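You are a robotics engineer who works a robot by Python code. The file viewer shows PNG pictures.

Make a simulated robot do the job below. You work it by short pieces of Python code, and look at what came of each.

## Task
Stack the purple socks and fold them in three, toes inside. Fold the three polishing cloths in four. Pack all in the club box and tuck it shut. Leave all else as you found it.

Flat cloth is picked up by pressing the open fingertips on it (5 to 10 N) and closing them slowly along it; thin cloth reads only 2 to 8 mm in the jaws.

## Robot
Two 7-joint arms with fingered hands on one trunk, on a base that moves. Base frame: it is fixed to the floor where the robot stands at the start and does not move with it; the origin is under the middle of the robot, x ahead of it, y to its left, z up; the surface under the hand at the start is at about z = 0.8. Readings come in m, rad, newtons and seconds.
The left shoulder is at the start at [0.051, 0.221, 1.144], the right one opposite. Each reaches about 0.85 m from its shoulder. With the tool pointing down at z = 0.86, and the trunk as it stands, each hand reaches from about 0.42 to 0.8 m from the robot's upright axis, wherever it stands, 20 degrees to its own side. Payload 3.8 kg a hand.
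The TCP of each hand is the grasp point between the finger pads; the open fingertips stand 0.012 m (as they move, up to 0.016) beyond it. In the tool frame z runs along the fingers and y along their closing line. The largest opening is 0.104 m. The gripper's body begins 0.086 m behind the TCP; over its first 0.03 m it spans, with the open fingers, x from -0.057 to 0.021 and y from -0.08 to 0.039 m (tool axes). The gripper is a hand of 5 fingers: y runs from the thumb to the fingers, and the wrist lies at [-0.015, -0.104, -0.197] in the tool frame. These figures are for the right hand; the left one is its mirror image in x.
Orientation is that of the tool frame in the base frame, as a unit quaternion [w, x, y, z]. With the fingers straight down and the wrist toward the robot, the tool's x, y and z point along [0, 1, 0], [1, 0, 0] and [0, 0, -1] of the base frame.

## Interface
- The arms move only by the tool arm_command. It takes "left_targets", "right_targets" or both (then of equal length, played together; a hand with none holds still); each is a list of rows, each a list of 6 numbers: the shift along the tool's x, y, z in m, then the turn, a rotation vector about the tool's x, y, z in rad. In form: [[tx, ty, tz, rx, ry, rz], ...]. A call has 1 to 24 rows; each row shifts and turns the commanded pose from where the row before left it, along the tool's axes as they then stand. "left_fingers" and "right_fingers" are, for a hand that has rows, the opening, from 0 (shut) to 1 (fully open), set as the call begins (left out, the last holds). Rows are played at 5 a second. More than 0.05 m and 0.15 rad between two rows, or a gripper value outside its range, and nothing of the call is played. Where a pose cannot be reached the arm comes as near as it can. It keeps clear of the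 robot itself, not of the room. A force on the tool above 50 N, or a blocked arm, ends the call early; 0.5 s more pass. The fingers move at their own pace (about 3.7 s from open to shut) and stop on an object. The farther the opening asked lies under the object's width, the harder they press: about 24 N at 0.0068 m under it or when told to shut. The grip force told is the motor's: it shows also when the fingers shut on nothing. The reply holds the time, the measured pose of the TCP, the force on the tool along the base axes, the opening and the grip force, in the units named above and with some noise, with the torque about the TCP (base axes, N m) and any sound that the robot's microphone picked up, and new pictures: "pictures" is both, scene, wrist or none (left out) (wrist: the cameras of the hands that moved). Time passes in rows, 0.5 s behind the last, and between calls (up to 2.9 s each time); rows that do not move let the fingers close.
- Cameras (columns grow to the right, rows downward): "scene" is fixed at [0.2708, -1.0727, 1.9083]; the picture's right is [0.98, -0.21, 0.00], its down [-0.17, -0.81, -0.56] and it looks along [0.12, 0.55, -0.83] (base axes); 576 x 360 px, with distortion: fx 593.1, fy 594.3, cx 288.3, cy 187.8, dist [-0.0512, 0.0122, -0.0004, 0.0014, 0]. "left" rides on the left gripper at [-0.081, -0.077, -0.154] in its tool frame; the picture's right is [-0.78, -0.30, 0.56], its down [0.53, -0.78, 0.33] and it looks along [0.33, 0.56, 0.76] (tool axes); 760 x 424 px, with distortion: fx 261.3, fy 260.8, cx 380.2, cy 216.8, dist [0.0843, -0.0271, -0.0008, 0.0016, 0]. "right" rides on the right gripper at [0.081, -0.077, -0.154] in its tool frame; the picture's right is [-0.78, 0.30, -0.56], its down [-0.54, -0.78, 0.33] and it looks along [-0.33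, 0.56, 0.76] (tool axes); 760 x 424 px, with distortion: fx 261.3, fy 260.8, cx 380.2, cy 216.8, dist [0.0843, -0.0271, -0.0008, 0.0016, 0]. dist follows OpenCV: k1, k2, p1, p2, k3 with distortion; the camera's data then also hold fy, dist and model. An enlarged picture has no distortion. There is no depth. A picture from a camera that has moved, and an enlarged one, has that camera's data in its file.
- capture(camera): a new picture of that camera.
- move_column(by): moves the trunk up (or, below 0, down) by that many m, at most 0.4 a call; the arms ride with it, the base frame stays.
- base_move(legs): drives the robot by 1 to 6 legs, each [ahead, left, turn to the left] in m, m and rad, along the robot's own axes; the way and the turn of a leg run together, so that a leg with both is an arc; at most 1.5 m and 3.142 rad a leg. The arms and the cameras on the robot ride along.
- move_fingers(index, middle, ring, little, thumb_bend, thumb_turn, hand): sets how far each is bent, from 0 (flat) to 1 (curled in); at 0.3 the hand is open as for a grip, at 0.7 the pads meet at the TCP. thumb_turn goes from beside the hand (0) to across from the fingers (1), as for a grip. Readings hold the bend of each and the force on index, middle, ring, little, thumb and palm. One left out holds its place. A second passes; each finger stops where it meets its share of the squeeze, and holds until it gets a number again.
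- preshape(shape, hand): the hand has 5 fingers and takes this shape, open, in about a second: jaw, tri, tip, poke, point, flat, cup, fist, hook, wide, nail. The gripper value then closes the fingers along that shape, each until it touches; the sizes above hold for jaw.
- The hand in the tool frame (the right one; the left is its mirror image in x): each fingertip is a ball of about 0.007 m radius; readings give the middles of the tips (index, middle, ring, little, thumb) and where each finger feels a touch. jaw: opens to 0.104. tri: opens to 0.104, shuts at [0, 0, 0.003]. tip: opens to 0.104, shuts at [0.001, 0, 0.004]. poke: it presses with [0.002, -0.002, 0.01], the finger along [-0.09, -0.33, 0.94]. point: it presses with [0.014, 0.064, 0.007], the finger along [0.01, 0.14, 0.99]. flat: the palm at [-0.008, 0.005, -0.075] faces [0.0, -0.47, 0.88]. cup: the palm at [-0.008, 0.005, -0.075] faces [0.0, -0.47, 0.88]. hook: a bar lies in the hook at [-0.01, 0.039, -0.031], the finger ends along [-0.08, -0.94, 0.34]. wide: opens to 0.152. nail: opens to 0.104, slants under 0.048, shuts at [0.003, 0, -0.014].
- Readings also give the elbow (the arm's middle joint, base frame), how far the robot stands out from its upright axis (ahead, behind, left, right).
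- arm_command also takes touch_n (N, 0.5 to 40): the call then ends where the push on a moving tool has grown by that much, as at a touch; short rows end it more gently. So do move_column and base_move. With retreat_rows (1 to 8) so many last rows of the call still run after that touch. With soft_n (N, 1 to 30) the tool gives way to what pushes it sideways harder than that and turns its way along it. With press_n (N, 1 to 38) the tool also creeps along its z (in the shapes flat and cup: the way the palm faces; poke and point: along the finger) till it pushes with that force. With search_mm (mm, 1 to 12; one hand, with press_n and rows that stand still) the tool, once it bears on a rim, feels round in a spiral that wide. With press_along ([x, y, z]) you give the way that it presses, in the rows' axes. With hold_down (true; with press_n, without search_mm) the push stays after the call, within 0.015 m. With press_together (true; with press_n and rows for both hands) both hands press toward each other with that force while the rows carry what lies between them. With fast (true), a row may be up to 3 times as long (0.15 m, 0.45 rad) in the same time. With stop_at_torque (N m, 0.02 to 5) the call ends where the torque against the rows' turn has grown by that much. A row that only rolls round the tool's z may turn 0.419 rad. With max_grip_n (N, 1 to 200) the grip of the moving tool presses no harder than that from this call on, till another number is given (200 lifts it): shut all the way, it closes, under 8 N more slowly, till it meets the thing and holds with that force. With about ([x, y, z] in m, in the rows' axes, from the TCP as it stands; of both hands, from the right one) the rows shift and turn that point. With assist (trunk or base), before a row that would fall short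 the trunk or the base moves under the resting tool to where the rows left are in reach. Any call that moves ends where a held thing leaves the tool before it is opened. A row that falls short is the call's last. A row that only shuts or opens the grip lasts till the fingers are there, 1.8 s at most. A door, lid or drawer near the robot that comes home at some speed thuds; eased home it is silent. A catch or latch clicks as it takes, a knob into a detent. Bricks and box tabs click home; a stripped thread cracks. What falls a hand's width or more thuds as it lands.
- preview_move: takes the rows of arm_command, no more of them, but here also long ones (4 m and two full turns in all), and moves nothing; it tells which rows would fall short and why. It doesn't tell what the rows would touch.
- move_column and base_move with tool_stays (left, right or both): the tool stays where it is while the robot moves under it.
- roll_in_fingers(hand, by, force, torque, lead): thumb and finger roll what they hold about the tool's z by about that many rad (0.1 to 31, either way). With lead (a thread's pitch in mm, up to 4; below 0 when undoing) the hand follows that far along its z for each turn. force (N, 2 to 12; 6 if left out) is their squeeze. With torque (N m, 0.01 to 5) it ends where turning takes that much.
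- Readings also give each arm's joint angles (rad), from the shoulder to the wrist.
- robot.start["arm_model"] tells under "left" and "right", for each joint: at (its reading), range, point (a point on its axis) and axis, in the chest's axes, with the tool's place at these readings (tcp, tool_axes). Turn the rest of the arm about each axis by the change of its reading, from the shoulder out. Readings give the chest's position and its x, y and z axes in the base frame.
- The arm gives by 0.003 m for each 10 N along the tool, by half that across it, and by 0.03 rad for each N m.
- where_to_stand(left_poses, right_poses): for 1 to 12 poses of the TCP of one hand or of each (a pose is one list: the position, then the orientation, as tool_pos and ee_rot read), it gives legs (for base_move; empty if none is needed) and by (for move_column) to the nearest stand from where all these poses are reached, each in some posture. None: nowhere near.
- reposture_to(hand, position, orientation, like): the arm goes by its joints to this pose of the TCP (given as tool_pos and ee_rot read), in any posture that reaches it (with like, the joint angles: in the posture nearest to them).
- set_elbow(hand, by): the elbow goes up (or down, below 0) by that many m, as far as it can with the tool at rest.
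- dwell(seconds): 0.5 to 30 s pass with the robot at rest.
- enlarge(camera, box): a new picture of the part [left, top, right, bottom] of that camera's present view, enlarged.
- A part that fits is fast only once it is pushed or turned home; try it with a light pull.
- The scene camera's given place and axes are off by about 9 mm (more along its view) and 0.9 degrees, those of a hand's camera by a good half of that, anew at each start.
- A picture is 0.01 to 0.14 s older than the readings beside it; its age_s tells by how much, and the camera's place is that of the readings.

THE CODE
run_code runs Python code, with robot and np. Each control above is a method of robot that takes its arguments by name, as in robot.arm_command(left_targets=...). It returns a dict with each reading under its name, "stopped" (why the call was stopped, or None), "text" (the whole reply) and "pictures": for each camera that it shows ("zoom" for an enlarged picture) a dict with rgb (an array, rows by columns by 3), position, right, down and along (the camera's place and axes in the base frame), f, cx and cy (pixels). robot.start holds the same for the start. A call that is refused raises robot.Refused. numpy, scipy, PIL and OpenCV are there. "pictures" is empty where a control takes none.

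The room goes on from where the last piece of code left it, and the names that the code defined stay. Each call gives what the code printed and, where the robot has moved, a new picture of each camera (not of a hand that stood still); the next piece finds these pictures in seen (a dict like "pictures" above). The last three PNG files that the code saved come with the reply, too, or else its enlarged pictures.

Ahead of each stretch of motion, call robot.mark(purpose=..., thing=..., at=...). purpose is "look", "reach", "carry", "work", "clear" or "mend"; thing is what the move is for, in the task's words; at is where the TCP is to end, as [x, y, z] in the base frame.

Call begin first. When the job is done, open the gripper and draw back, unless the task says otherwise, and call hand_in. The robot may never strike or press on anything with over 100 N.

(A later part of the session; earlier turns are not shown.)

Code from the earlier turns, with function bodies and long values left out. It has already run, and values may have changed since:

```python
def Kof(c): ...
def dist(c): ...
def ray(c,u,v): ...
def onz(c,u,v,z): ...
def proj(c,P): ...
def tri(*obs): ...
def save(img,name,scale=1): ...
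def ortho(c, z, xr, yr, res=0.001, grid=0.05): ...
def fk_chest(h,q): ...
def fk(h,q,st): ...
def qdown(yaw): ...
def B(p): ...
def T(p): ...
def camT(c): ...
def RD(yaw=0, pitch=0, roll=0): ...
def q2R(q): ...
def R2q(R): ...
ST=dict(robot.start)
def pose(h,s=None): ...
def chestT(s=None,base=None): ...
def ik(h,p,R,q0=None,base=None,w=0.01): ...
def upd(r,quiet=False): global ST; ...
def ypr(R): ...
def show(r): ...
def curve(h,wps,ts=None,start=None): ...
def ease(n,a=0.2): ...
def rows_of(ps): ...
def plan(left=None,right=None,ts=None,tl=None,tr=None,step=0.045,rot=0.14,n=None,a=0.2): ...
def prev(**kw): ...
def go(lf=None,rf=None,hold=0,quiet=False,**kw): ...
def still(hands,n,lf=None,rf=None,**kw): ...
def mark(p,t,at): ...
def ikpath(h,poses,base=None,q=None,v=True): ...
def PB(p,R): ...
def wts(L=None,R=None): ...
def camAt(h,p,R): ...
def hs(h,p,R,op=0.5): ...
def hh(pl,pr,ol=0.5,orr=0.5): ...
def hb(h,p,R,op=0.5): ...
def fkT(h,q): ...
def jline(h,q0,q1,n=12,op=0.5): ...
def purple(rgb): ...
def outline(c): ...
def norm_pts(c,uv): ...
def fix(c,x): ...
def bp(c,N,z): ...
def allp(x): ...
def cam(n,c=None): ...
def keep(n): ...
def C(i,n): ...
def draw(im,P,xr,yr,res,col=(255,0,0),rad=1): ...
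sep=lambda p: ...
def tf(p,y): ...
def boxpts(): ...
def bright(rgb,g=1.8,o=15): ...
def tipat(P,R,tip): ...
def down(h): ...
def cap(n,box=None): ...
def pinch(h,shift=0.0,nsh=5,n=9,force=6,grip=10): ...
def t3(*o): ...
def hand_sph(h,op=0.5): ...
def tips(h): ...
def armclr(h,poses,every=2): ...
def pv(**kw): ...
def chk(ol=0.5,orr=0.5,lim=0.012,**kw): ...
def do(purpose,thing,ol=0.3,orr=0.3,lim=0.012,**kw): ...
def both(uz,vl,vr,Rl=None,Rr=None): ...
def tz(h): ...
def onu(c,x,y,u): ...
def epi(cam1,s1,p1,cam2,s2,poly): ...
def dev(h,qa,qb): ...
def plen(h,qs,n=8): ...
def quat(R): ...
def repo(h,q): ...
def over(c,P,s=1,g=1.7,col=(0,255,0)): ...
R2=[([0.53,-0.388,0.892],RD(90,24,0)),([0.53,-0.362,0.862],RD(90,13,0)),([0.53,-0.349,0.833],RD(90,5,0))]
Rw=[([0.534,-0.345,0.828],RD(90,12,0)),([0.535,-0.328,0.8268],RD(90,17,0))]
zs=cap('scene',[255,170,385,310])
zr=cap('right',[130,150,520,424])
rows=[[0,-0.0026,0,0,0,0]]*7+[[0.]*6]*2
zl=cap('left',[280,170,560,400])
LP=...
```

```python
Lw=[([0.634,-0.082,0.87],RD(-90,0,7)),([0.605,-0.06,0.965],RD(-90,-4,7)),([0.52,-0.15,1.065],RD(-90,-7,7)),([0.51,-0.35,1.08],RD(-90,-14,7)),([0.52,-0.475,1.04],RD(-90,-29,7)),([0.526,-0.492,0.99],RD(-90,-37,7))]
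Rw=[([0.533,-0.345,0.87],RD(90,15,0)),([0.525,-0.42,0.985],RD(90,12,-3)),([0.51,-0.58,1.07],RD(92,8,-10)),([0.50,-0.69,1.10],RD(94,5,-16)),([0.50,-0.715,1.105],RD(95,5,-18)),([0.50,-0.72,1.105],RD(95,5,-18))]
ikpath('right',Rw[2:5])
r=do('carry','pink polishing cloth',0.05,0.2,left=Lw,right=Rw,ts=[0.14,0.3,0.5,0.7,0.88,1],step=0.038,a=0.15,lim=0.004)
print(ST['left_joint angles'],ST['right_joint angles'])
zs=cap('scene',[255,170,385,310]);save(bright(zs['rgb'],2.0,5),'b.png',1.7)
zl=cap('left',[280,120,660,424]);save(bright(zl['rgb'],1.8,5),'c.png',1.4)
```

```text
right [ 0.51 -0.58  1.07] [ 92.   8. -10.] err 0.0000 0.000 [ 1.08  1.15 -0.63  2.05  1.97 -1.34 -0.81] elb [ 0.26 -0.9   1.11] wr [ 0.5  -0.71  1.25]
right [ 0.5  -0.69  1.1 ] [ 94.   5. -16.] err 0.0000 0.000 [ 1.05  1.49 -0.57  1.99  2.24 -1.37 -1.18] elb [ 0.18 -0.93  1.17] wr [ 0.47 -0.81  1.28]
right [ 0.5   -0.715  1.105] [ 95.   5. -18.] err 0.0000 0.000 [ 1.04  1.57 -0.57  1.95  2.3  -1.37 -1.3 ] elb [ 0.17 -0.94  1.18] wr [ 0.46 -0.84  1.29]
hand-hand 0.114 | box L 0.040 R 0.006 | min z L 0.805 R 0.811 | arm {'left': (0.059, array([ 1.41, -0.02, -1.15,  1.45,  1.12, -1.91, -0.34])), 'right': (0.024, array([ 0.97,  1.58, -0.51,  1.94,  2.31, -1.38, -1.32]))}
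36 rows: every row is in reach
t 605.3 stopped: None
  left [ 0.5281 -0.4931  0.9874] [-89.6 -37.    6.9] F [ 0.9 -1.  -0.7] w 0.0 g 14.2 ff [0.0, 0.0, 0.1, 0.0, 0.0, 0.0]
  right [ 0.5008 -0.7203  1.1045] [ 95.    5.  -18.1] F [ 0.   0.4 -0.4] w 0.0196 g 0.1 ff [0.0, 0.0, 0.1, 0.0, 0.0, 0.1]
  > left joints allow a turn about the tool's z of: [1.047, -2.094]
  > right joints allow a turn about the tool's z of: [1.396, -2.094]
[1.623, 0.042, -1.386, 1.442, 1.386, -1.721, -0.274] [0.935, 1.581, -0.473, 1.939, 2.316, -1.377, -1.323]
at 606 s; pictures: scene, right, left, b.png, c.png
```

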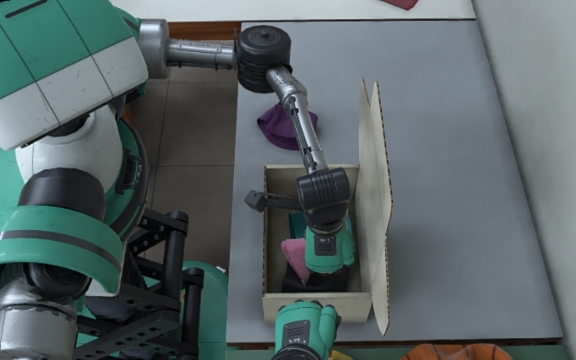

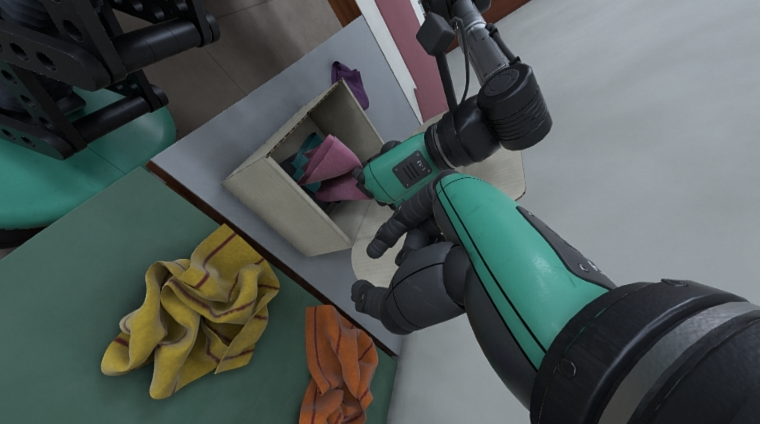

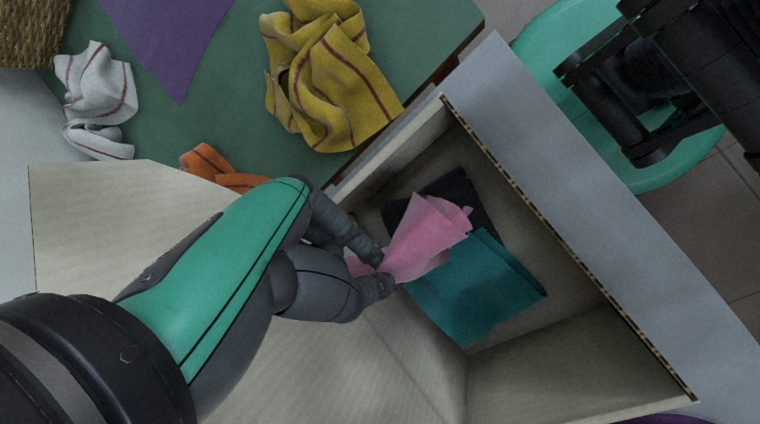

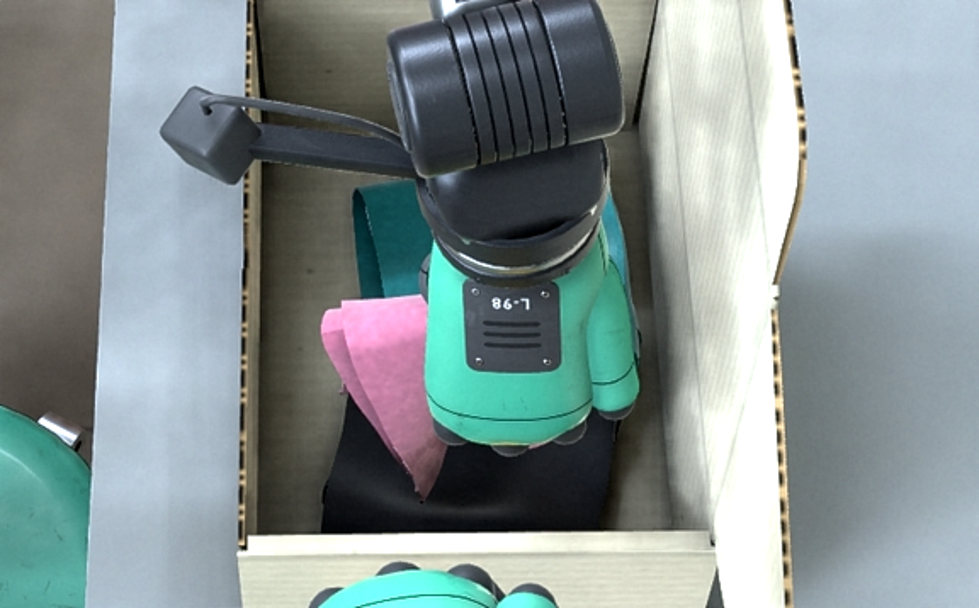

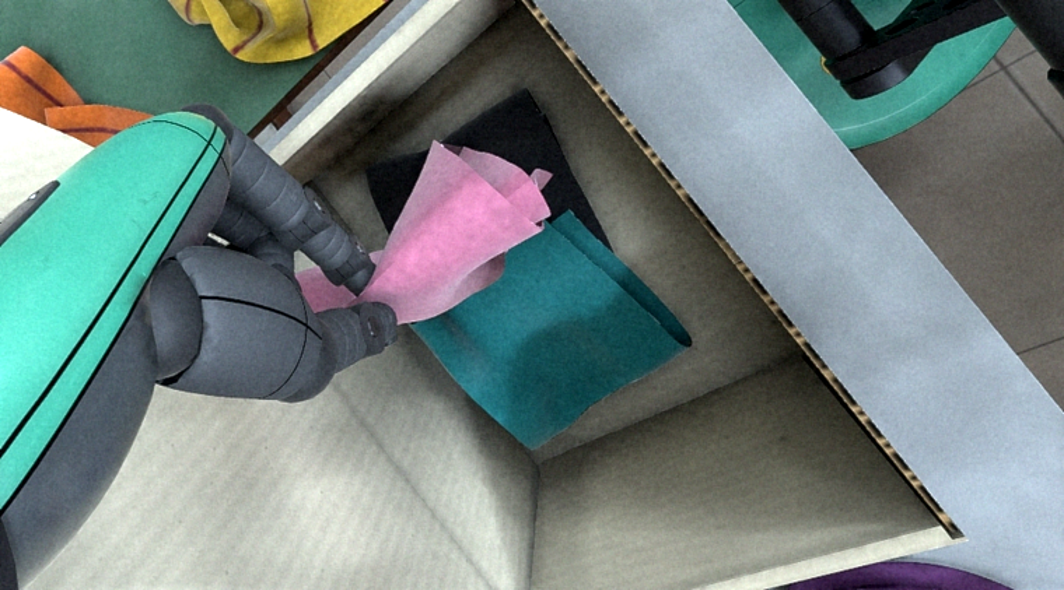

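```python
zr=cap('right',[270,115,390,225]);save(bright(zr['rgb'],1.9,5),'a.png',1.6)
zl=cap('left',[335,175,495,305]);save(bright(zl['rgb'],1.6,5),'c.png',1.5)
zs=cap('scene',[270,225,330,295]);save(bright(zs['rgb'],1.8,5),'b.png',1.6)
```

```text
at 606 s; pictures: a.png, c.png, b.png
```

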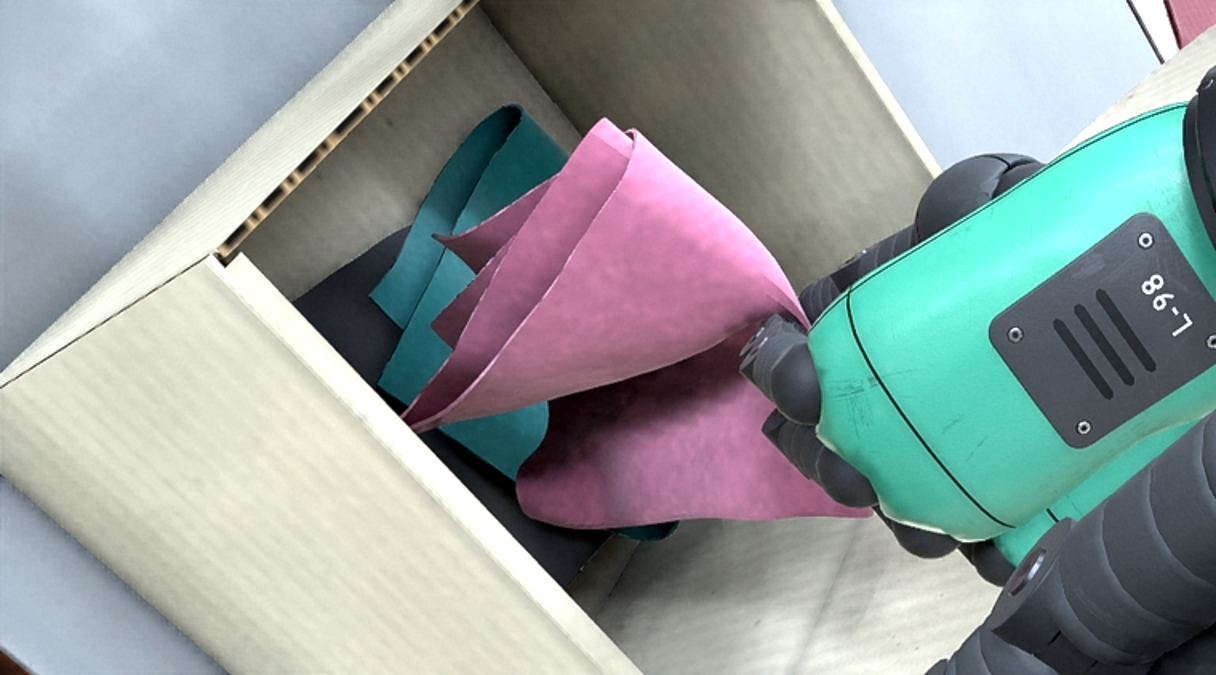

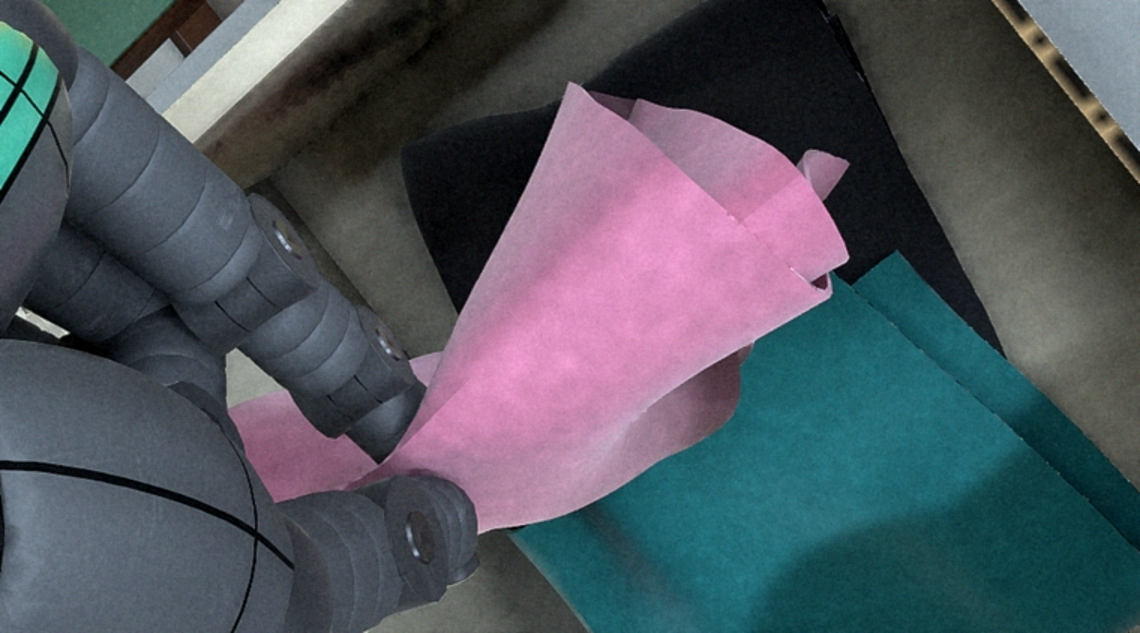

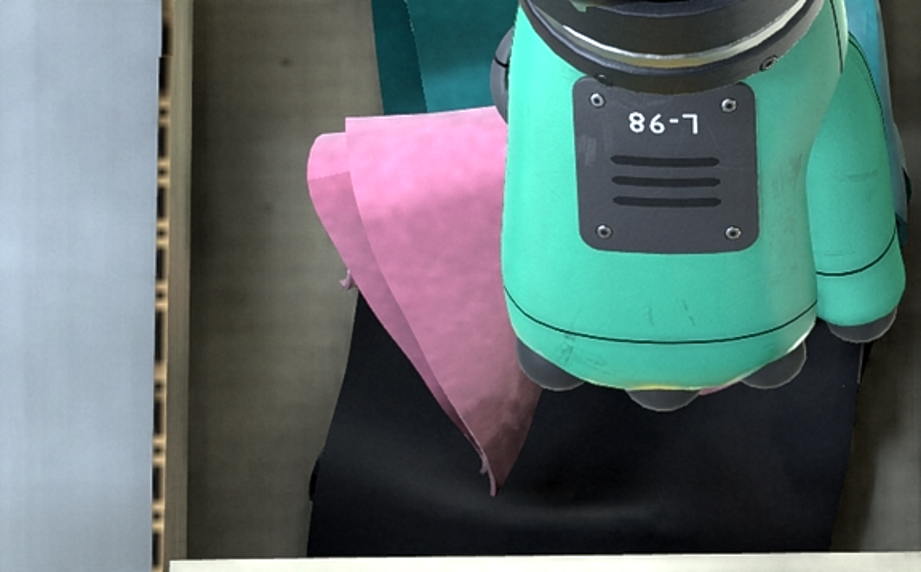

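```python
A_=(zr,1.6);B_=(zs,1.6);C_=(zl,1.5)
print('trail near',t3((*A_,415,432),(*C_,570,82)),t3((*B_,493,494),(*C_,570,82)))
print('trail near2',t3((*A_,402,415),(*C_,637,99)),t3((*B_,484,470),(*C_,637,99)))
print('lead a',t3((*A_,433,236),(*C_,850,162)),t3((*B_,342,287),(*C_,850,162)))
print('lead b',t3((*A_,432,326),(*C_,808,152)))
print('fold near',t3((*A_,633,130),(*C_,830,290)),t3((*B_,346,118),(*C_,830,290)))
for p in [(520,490),(548,400),(600,528),(870,515)]:
    o,d=ray(zr,p[0]/1.6,p[1]/1.6);print(p,[(o+d*(zz-o[2])/d[2]).round(3) for zz in(0.85,0.88,0.92,0.97)])
for p in [(740,400),(700,440),(560,518),(430,355)]:
    o,d=ray(zl,p[0]/1.5,p[1]/1.5);print(p,[(o+d*(zz-o[2])/d[2]).round(3) for zz in(0.85,0.88,0.92,0.97)])
```

```text
trail near (array([ 0.5002, -0.5165,  0.8657]), [0.0076, 0.0076]) (array([ 0.5044, -0.519 ,  0.864 ]), [0.0046, 0.0046])
trail near2 (array([ 0.4968, -0.5037,  0.8505]), [0.0054, 0.0054]) (array([ 0.5013, -0.505 ,  0.8443]), [0.0028, 0.0028])
lead a (array([ 0.4653, -0.4666,  0.8705]), [0.0048, 0.0048]) (array([ 0.4682, -0.4675,  0.8661]), [0.003, 0.003])
lead b (array([ 0.4809, -0.4705,  0.8486]), [0.0014, 0.0014])
fold near (array([ 0.4669, -0.4665,  0.9528]), [0.0046, 0.0046]) (array([ 0.4695, -0.4682,  0.9515]), [0.0029, 0.0029])
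(520, 490) [array([ 0.534, -0.49 ,  0.85 ]), array([ 0.522, -0.517,  0.88 ]), array([ 0.505, -0.551,  0.92 ]), array([ 0.484, -0.595,  0.97 ])]
(548, 400) [array([ 0.525, -0.456,  0.85 ]), array([ 0.513, -0.485,  0.88 ]), array([ 0.498, -0.523,  0.92 ]), array([ 0.478, -0.572,  0.97 ])]
(600, 528) [array([ 0.564, -0.476,  0.85 ]), array([ 0.549, -0.504,  0.88 ]), array([ 0.529, -0.54 ,  0.92 ]), array([ 0.505, -0.585,  0.97 ])]
(870, 515) [array([ 0.662, -0.364,  0.85 ]), array([ 0.639, -0.4  ,  0.88 ]), array([ 0.609, -0.449,  0.92 ]), array([ 0.571, -0.509,  0.97 ])]
(740, 400) [array([ 0.529, -0.43 ,  0.85 ]), array([ 0.519, -0.439,  0.88 ]), array([ 0.505, -0.45 ,  0.92 ]), array([ 0.488, -0.464,  0.97 ])]
(700, 440) [array([ 0.544, -0.427,  0.85 ]), array([ 0.532, -0.436,  0.88 ]), array([ 0.516, -0.448,  0.92 ]), array([ 0.497, -0.462,  0.97 ])]
(560, 518) [array([ 0.588, -0.429,  0.85 ]), array([ 0.572, -0.437,  0.88 ]), array([ 0.55 , -0.449,  0.92 ]), array([ 0.523, -0.463,  0.97 ])]
(430, 355) [array([ 0.589, -0.484,  0.85 ]), array([ 0.572, -0.487,  0.88 ]), array([ 0.551, -0.491,  0.92 ]), array([ 0.524, -0.496,  0.97 ])]
at 606 s; pictures: none, as the robot has not moved
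```

```python
Lw=[([0.53,-0.487,0.96],RD(-90,-37,7)),([0.532,-0.452,0.948],RD(-90,-35,7)),([0.533,-0.415,0.93],RD(-90,-28,7))]
r=do('carry','pink polishing cloth',0.05,0.2,left=Lw,step=0.012)
zr=cap('right',[270,95,400,225]);save(bright(zr['rgb'],1.9,5),'a.png',1.5)
zl=cap('left',[335,160,535,330]);save(bright(zl['rgb'],1.6,5),'c.png',1.4)
zs=cap('scene',[265,190,365,295]);save(bright(zs['rgb'],1.8,5),'b.png',1.6)
```

```text
hand-hand 0.114 | box L 0.033 R 0.119 | min z L 0.914 R 1.092 | arm {'left': (0.052, array([ 1.47,  0.41, -1.38,  1.75,  1.34, -1.53, -0.34]))}
13 rows: every row is in reach
t 608.6 stopped: None
  left [ 0.5329 -0.4142  0.9298] [-90.2 -27.8   7.2] F [ 0.3 -1.  -0.4] w 0.0 g 14.0 ff [0.1, 0.0, 0.0, 0.0, 0.0, 0.0]
  right [ 0.5007 -0.7202  1.1046] [ 95.    5.  -18.1] F [ 0.   0.4 -0.5] w 0.0196 g 0.1 ff [0.0, 0.1, 0.0, 0.1, 0.0, 0.1]
  > left joints allow a turn about the tool's z of: [2.094, -2.967]
at 609 s; pictures: scene, left, a.png, c.png, b.png
```

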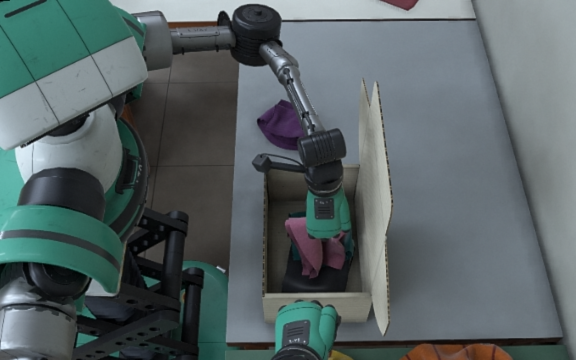

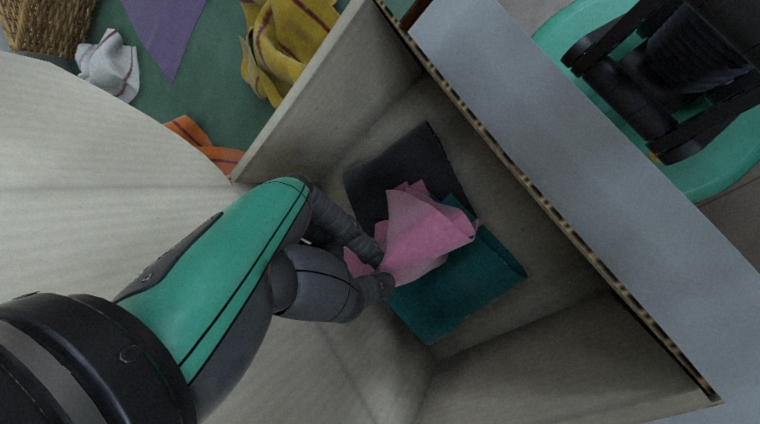

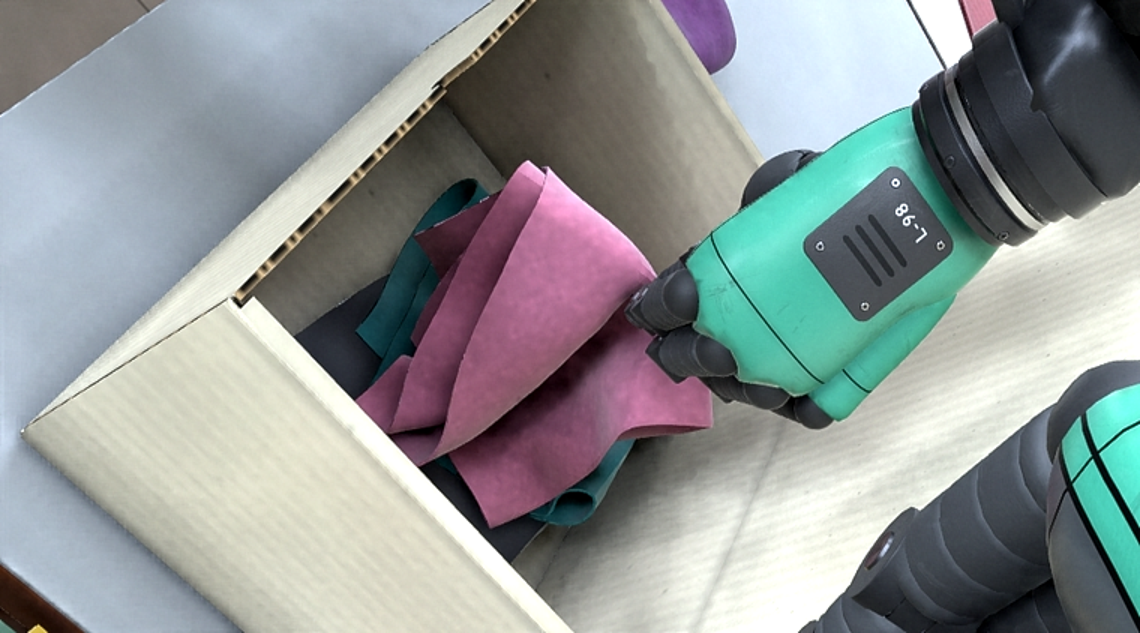

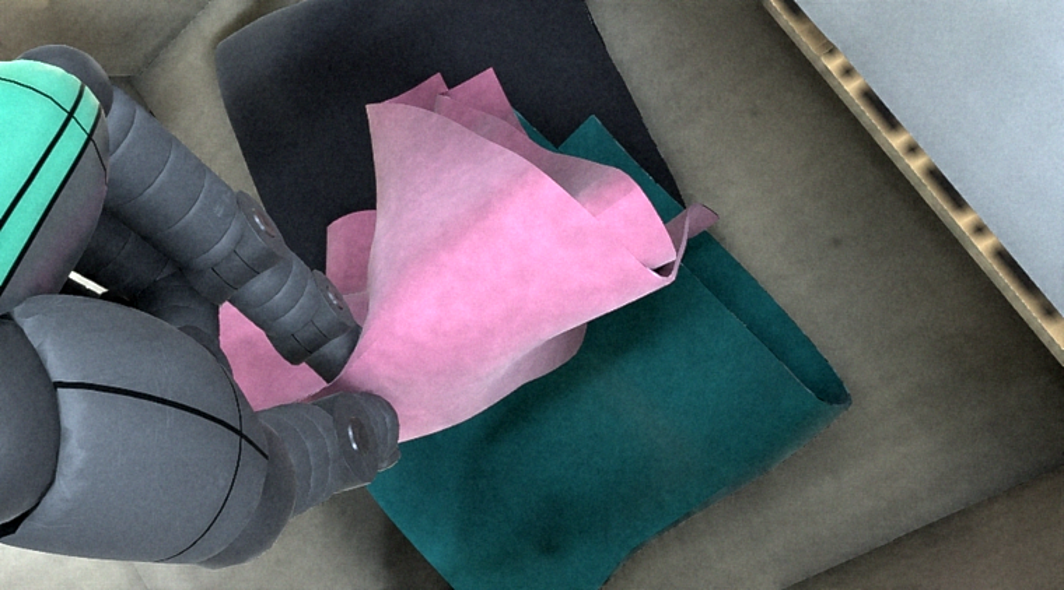

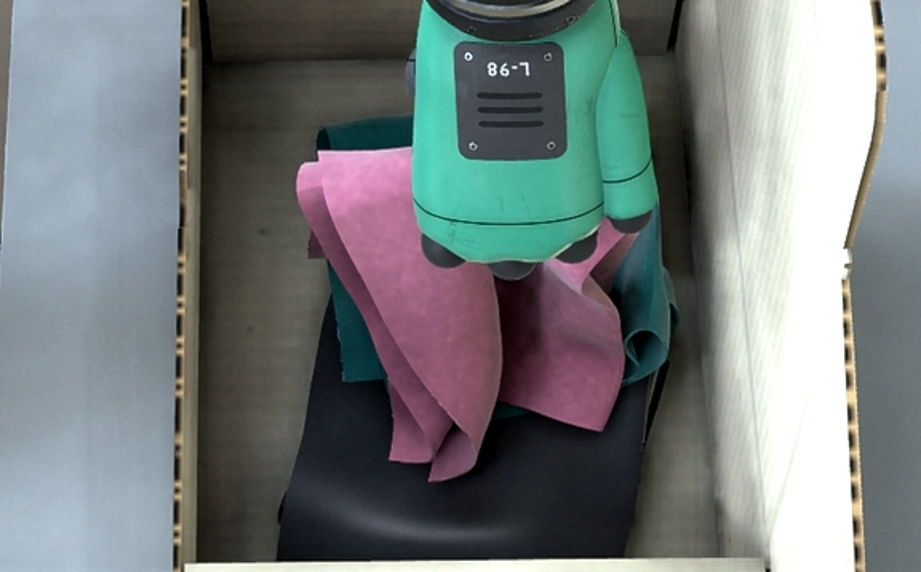

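```python
Lw=[([0.53,-0.415,0.975],RD(-90,-18,7)),([0.528,-0.38,1.0],RD(-90,15,7)),([0.528,-0.325,0.985],RD(-90,44,7))]
r=do('mend','pink polishing cloth',0.05,0.2,left=Lw,step=0.025,rot=0.13)
zr=cap('right',[290,70,420,200]);save(bright(zr['rgb'],1.9,5),'a.png',1.5)
zl=cap('left',[300,190,620,424]);save(bright(zl['rgb'],1.6,5),'c.png',1.4)
zs=cap('scene',[260,150,370,290]);save(bright(zs['rgb'],1.8,5),'b.png',1.8)
```

```text
hand-hand 0.218 | box L 0.033 R 0.119 | min z L 0.914 R 1.092 | arm {'left': (0.053, array([ 0.53,  0.99, -0.51,  1.9 ,  2.35, -0.96, -1.38]))}
13 rows: every row is in reach
t 612.3 stopped: None
  left [ 0.5281 -0.3251  0.9862] [-89.8  43.8   7. ] F [ 0.4 -0.8 -0.5] w 0.0 g 13.9 ff [0.0, 0.0, 0.0, 0.1, 0.0, 0.1]
  right [ 0.5008 -0.7202  1.1046] [ 95.    5.  -18.1] F [-0.1  0.5 -0.3] w 0.0196 g 0.1 ff [0.0, 0.0, 0.0, 0.0, 0.0, 0.0]
  > left joints allow a turn about the tool's z of: [2.269, -0.698]
at 613 s; pictures: scene, left, a.png, c.png, b.png
```

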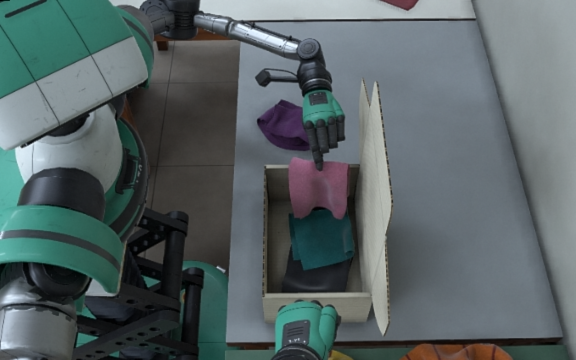

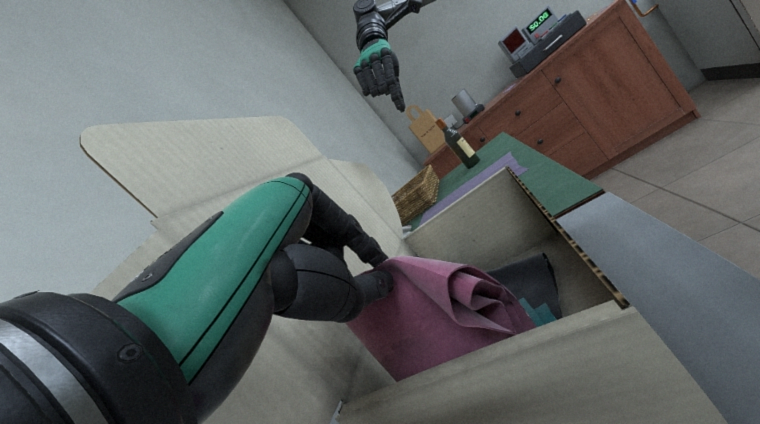

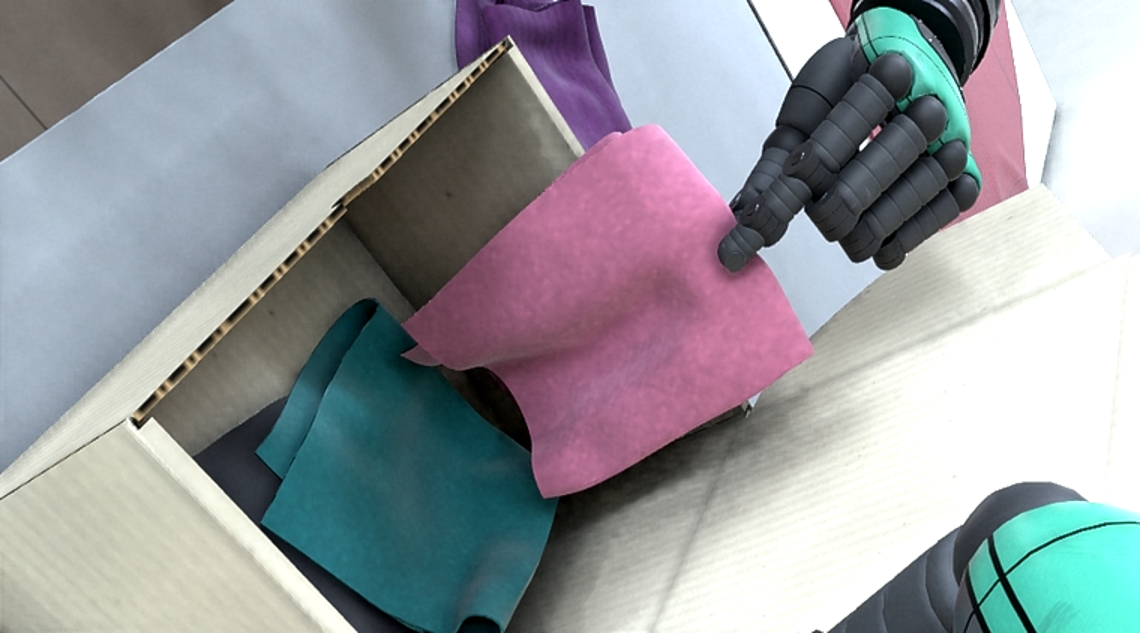

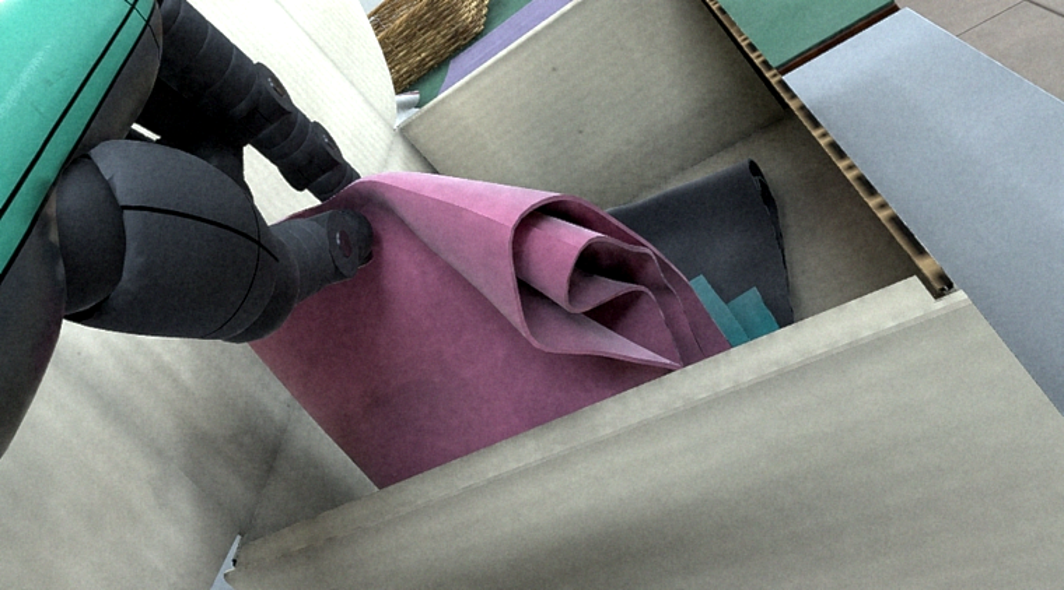

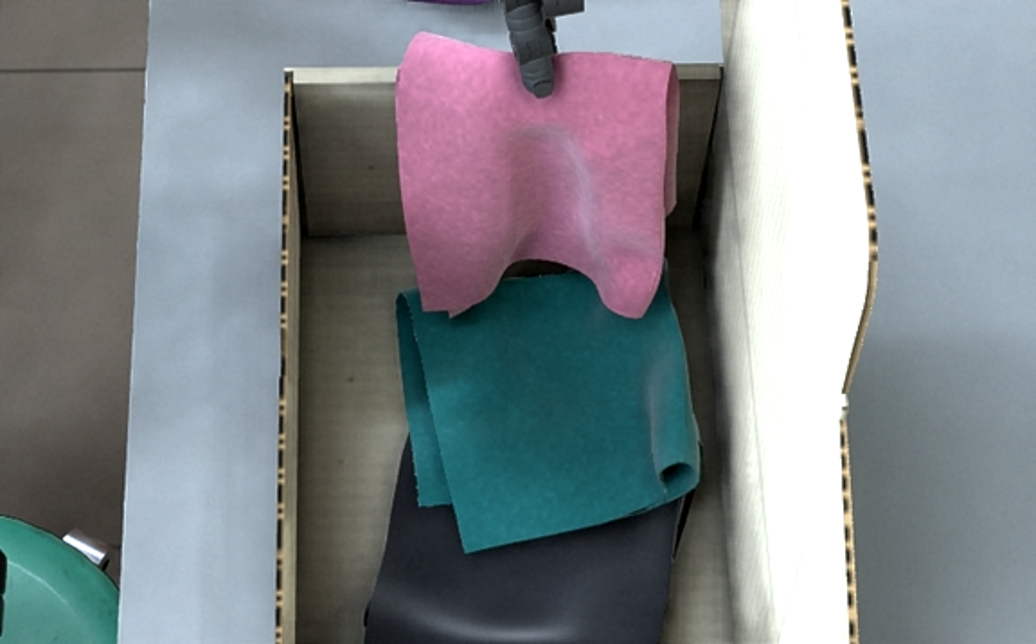

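```python
Lw=[([0.529,-0.325,0.953],RD(-90,33,7)),([0.53,-0.355,0.942],RD(-90,31,7)),([0.53,-0.395,0.934],RD(-90,28,7)),([0.53,-0.425,0.917],RD(-90,24,7))]
r=do('carry','pink polishing cloth',0.05,0.2,left=Lw,step=0.012)
zr=cap('right',[270,95,400,225]);save(bright(zr['rgb'],1.9,5),'a.png',1.5)
zl=cap('left',[300,190,620,424]);save(bright(zl['rgb'],1.7,5),'c.png',1.4)
zs=cap('scene',[265,190,365,295]);save(bright(zs['rgb'],1.8,5),'b.png',1.6)
```

```text
hand-hand 0.284 | box L 0.028 R 0.119 | min z L 0.902 R 1.092 | arm {'left': (0.055, array([ 0.91,  0.82, -1.  ,  1.92,  1.75, -0.81, -0.9 ]))}
22 rows: every row is in reach
t 617.7 stopped: None
  left [ 0.5299 -0.4251  0.9168] [-90.2  24.3   6.7] F [ 0.6 -0.5 -0.3] w 0.0 g 13.7 ff [0.1, 0.0, 0.1, 0.0, 0.0, 0.0]
  right [ 0.5007 -0.7202  1.1046] [ 95.    5.  -18.1] F [-0.2  0.6 -0.4] w 0.0196 g 0.0 ff [0.0, 0.0, 0.1, 0.1, 0.0, 0.0]
  > left joints allow a turn about the tool's z of: [2.618, -2.269]
at 618 s; pictures: scene, left, a.png, c.png, b.png
```

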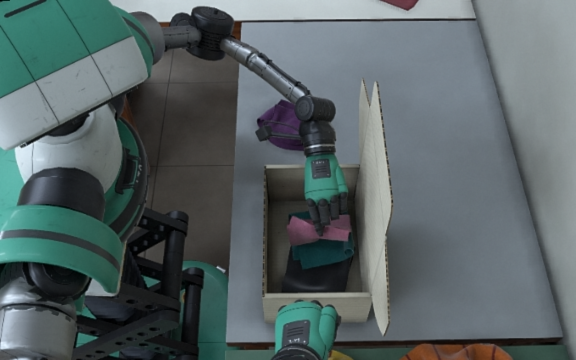

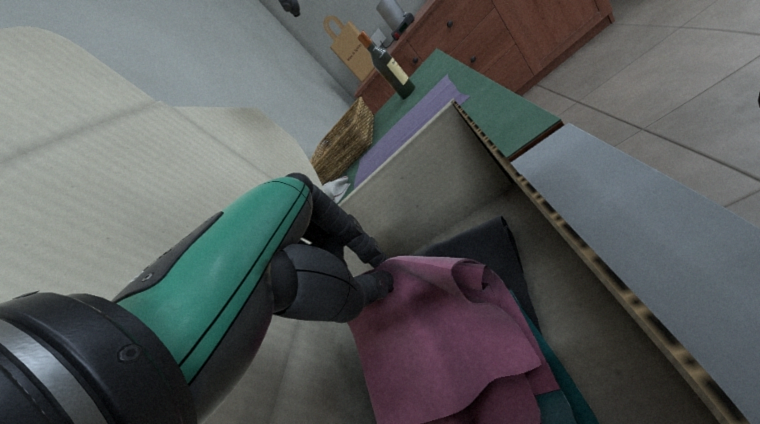

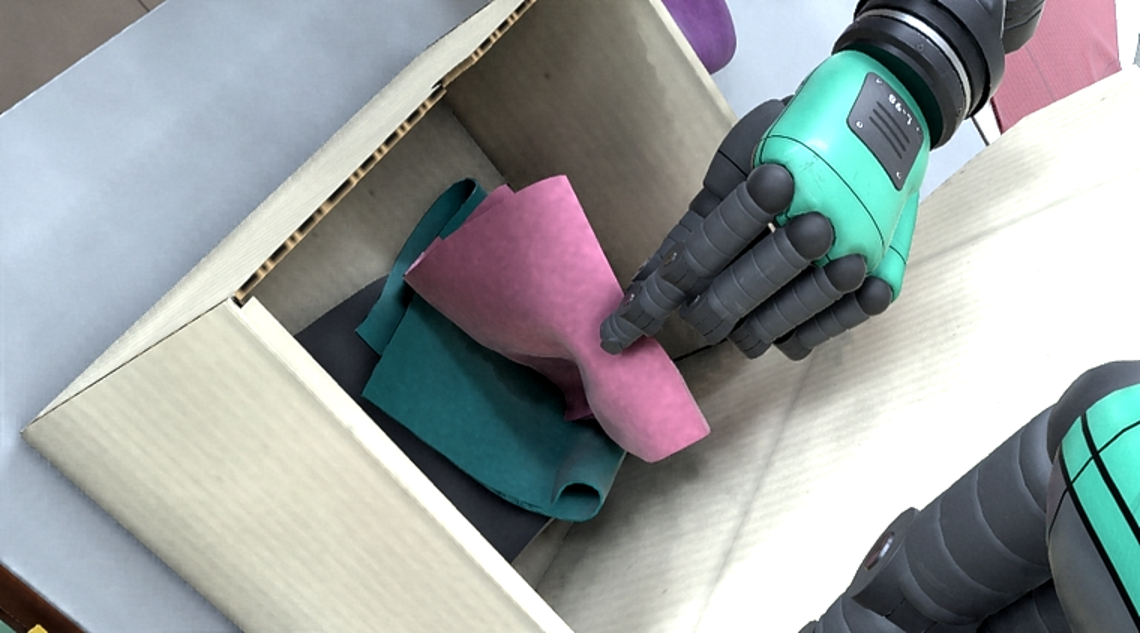

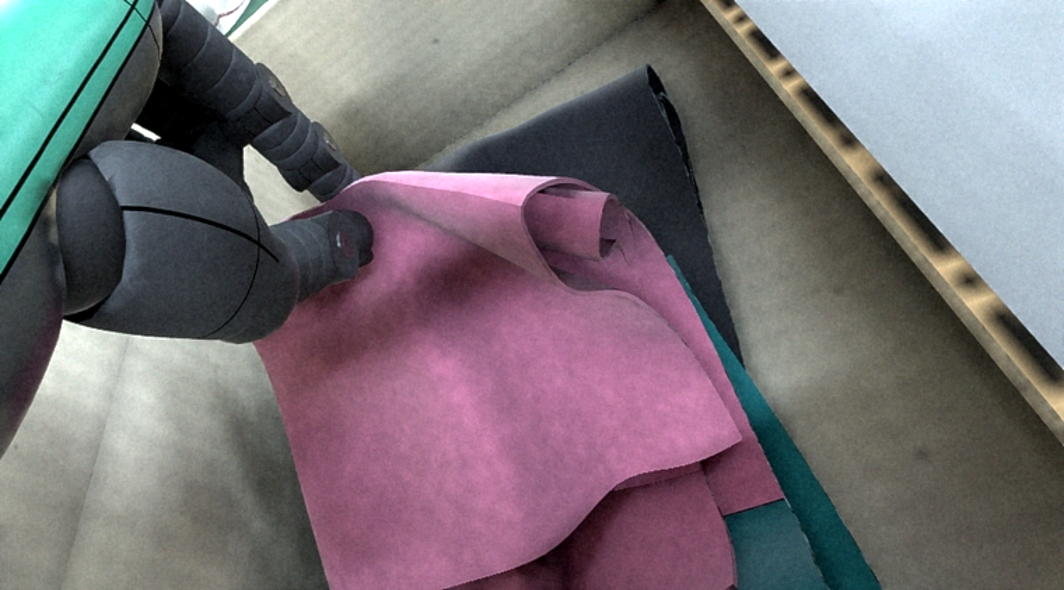

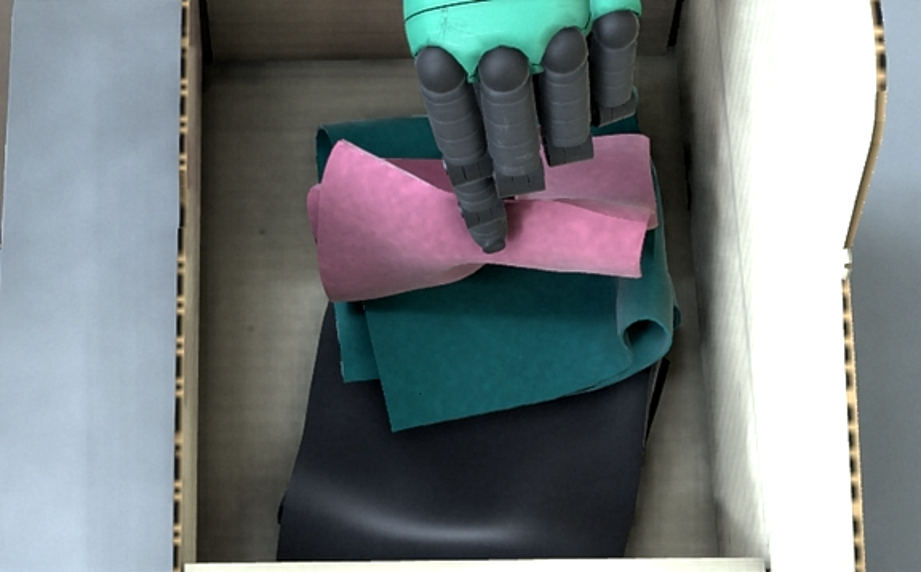

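```python
for p in [(567,418),(590,415),(560,392),(405,278),(655,462),(710,430)]:
    o,d=ray(zr,p[0]/1.5,p[1]/1.5);print(p,[(o+d*(zz-o[2])/d[2]).round(3) for zz in(0.82,0.835,0.87,0.91)])
z2=cap('right',[322,155,372,200]);save(bright(z2['rgb'],2.6,5),'a.png',1.5)
cl=cap('left');save(bright(cl['rgb'][200:,280:640],2,5),'c.png',3)
for p in [(783,497),(735,588),(705,462)]: print(p,onz(zl,p[0]/1.4,p[1]/1.4,0.822))
```

```text
(567, 418) [array([ 0.565, -0.395,  0.82 ]), array([ 0.558, -0.411,  0.835]), array([ 0.542, -0.448,  0.87 ]), array([ 0.524, -0.489,  0.91 ])]
(590, 415) [array([ 0.574, -0.382,  0.82 ]), array([ 0.567, -0.398,  0.835]), array([ 0.55 , -0.436,  0.87 ]), array([ 0.531, -0.479,  0.91 ])]
(560, 392) [array([ 0.555, -0.388,  0.82 ]), array([ 0.549, -0.404,  0.835]), array([ 0.533, -0.441,  0.87 ]), array([ 0.516, -0.483,  0.91 ])]
(405, 278) [array([ 0.47 , -0.415,  0.82 ]), array([ 0.467, -0.43 ,  0.835]), array([ 0.459, -0.465,  0.87 ]), array([ 0.45 , -0.505,  0.91 ])]
(655, 462) [array([ 0.617, -0.368,  0.82 ]), array([ 0.609, -0.384,  0.835]), array([ 0.588, -0.423,  0.87 ]), array([ 0.564, -0.468,  0.91 ])]
(710, 430) [array([ 0.638, -0.318,  0.82 ]), array([ 0.628, -0.336,  0.835]), array([ 0.606, -0.38 ,  0.87 ]), array([ 0.58 , -0.429,  0.91 ])]
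(783, 497) [ 0.4787 -0.3613  0.822 ]
(735, 588) [ 0.4968 -0.348   0.822 ]
(705, 462) [ 0.4922 -0.373   0.822 ]
at 618 s; pictures: a.png, c.png
```

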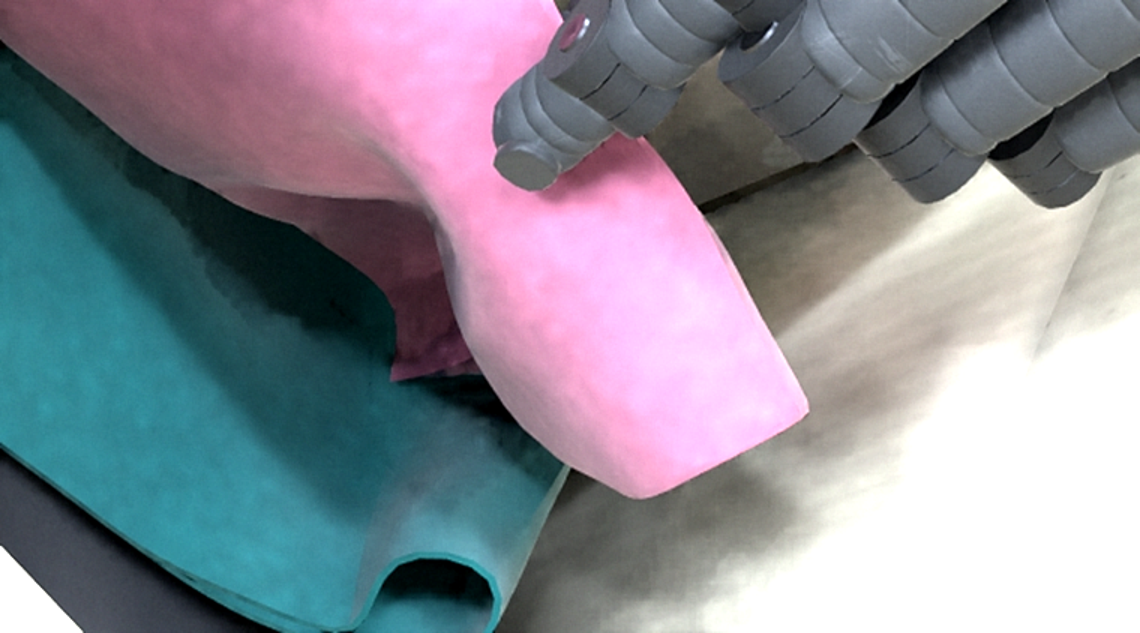

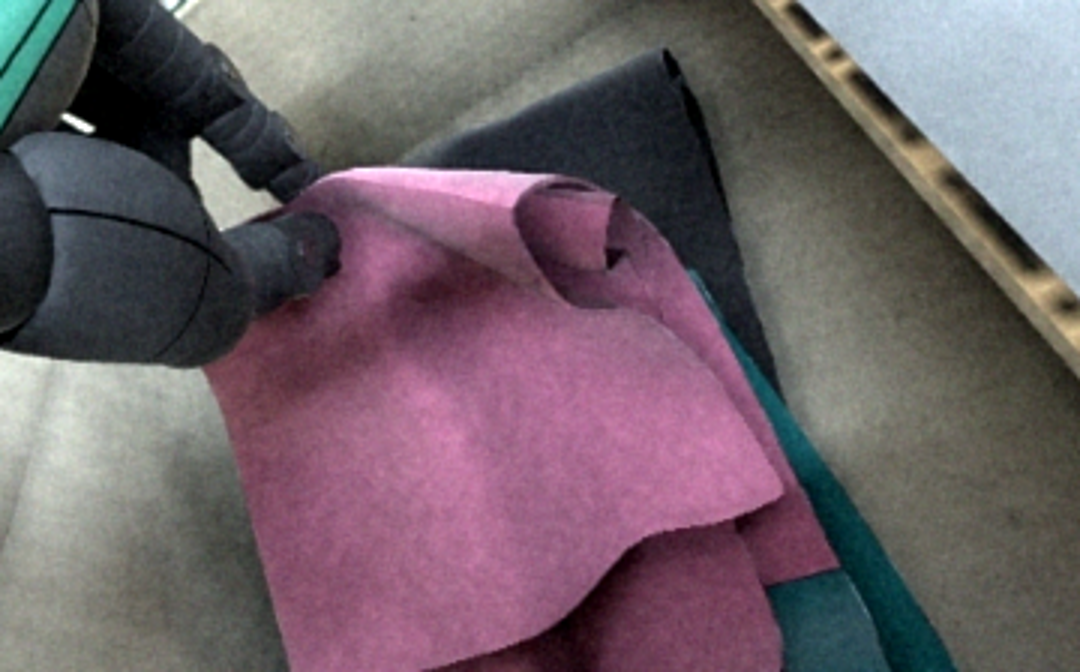

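```python
print(pose('left'), pose('right'))
```

```text
(array([ 0.5299, -0.4251,  0.9168]), array([[ 0.9932, -0.0026,  0.1162],
       [ 0.0455, -0.9112, -0.4094],
       [ 0.107 ,  0.4119, -0.9049]])) (array([ 0.5007, -0.7202,  1.1046]), array([[-0.9495, -0.0866,  0.3017],
       [-0.0559,  0.9925,  0.109 ],
       [-0.3089,  0.0867, -0.9472]]))
at 618 s; pictures: none, as the robot has not moved
```

```python
cr=cap('right',[270,95,400,225]); cs=cap('scene'); cl=cap('left')
```

```text
at 618 s; pictures: 998_zoom.png
```

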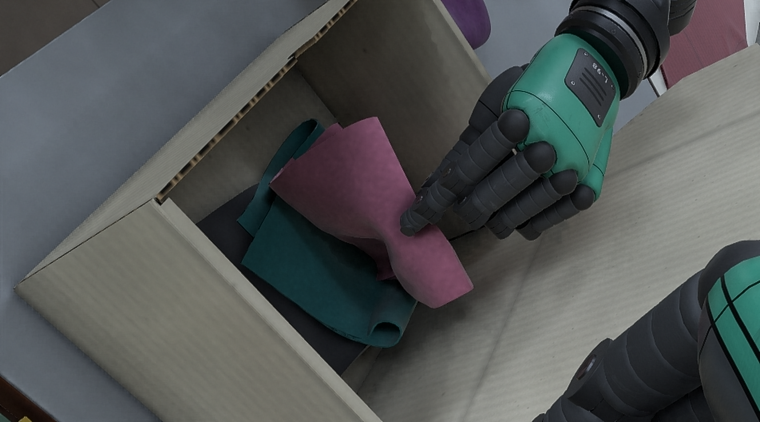

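```python
save(cs['rgb'],'s.png',2); save(bright(cl['rgb'],1.4,5),'l.png',1.6); cr0=cap('right'); save(bright(cr0['rgb'],1.4,5),'r.png',1.6)
print(cr.keys())
```

```text
dict_keys(['position', 'right', 'down', 'along', 'f', 'cx', 'cy', 'age_s', 'rgb'])
at 618 s; pictures: s.png, l.png, r.png
```

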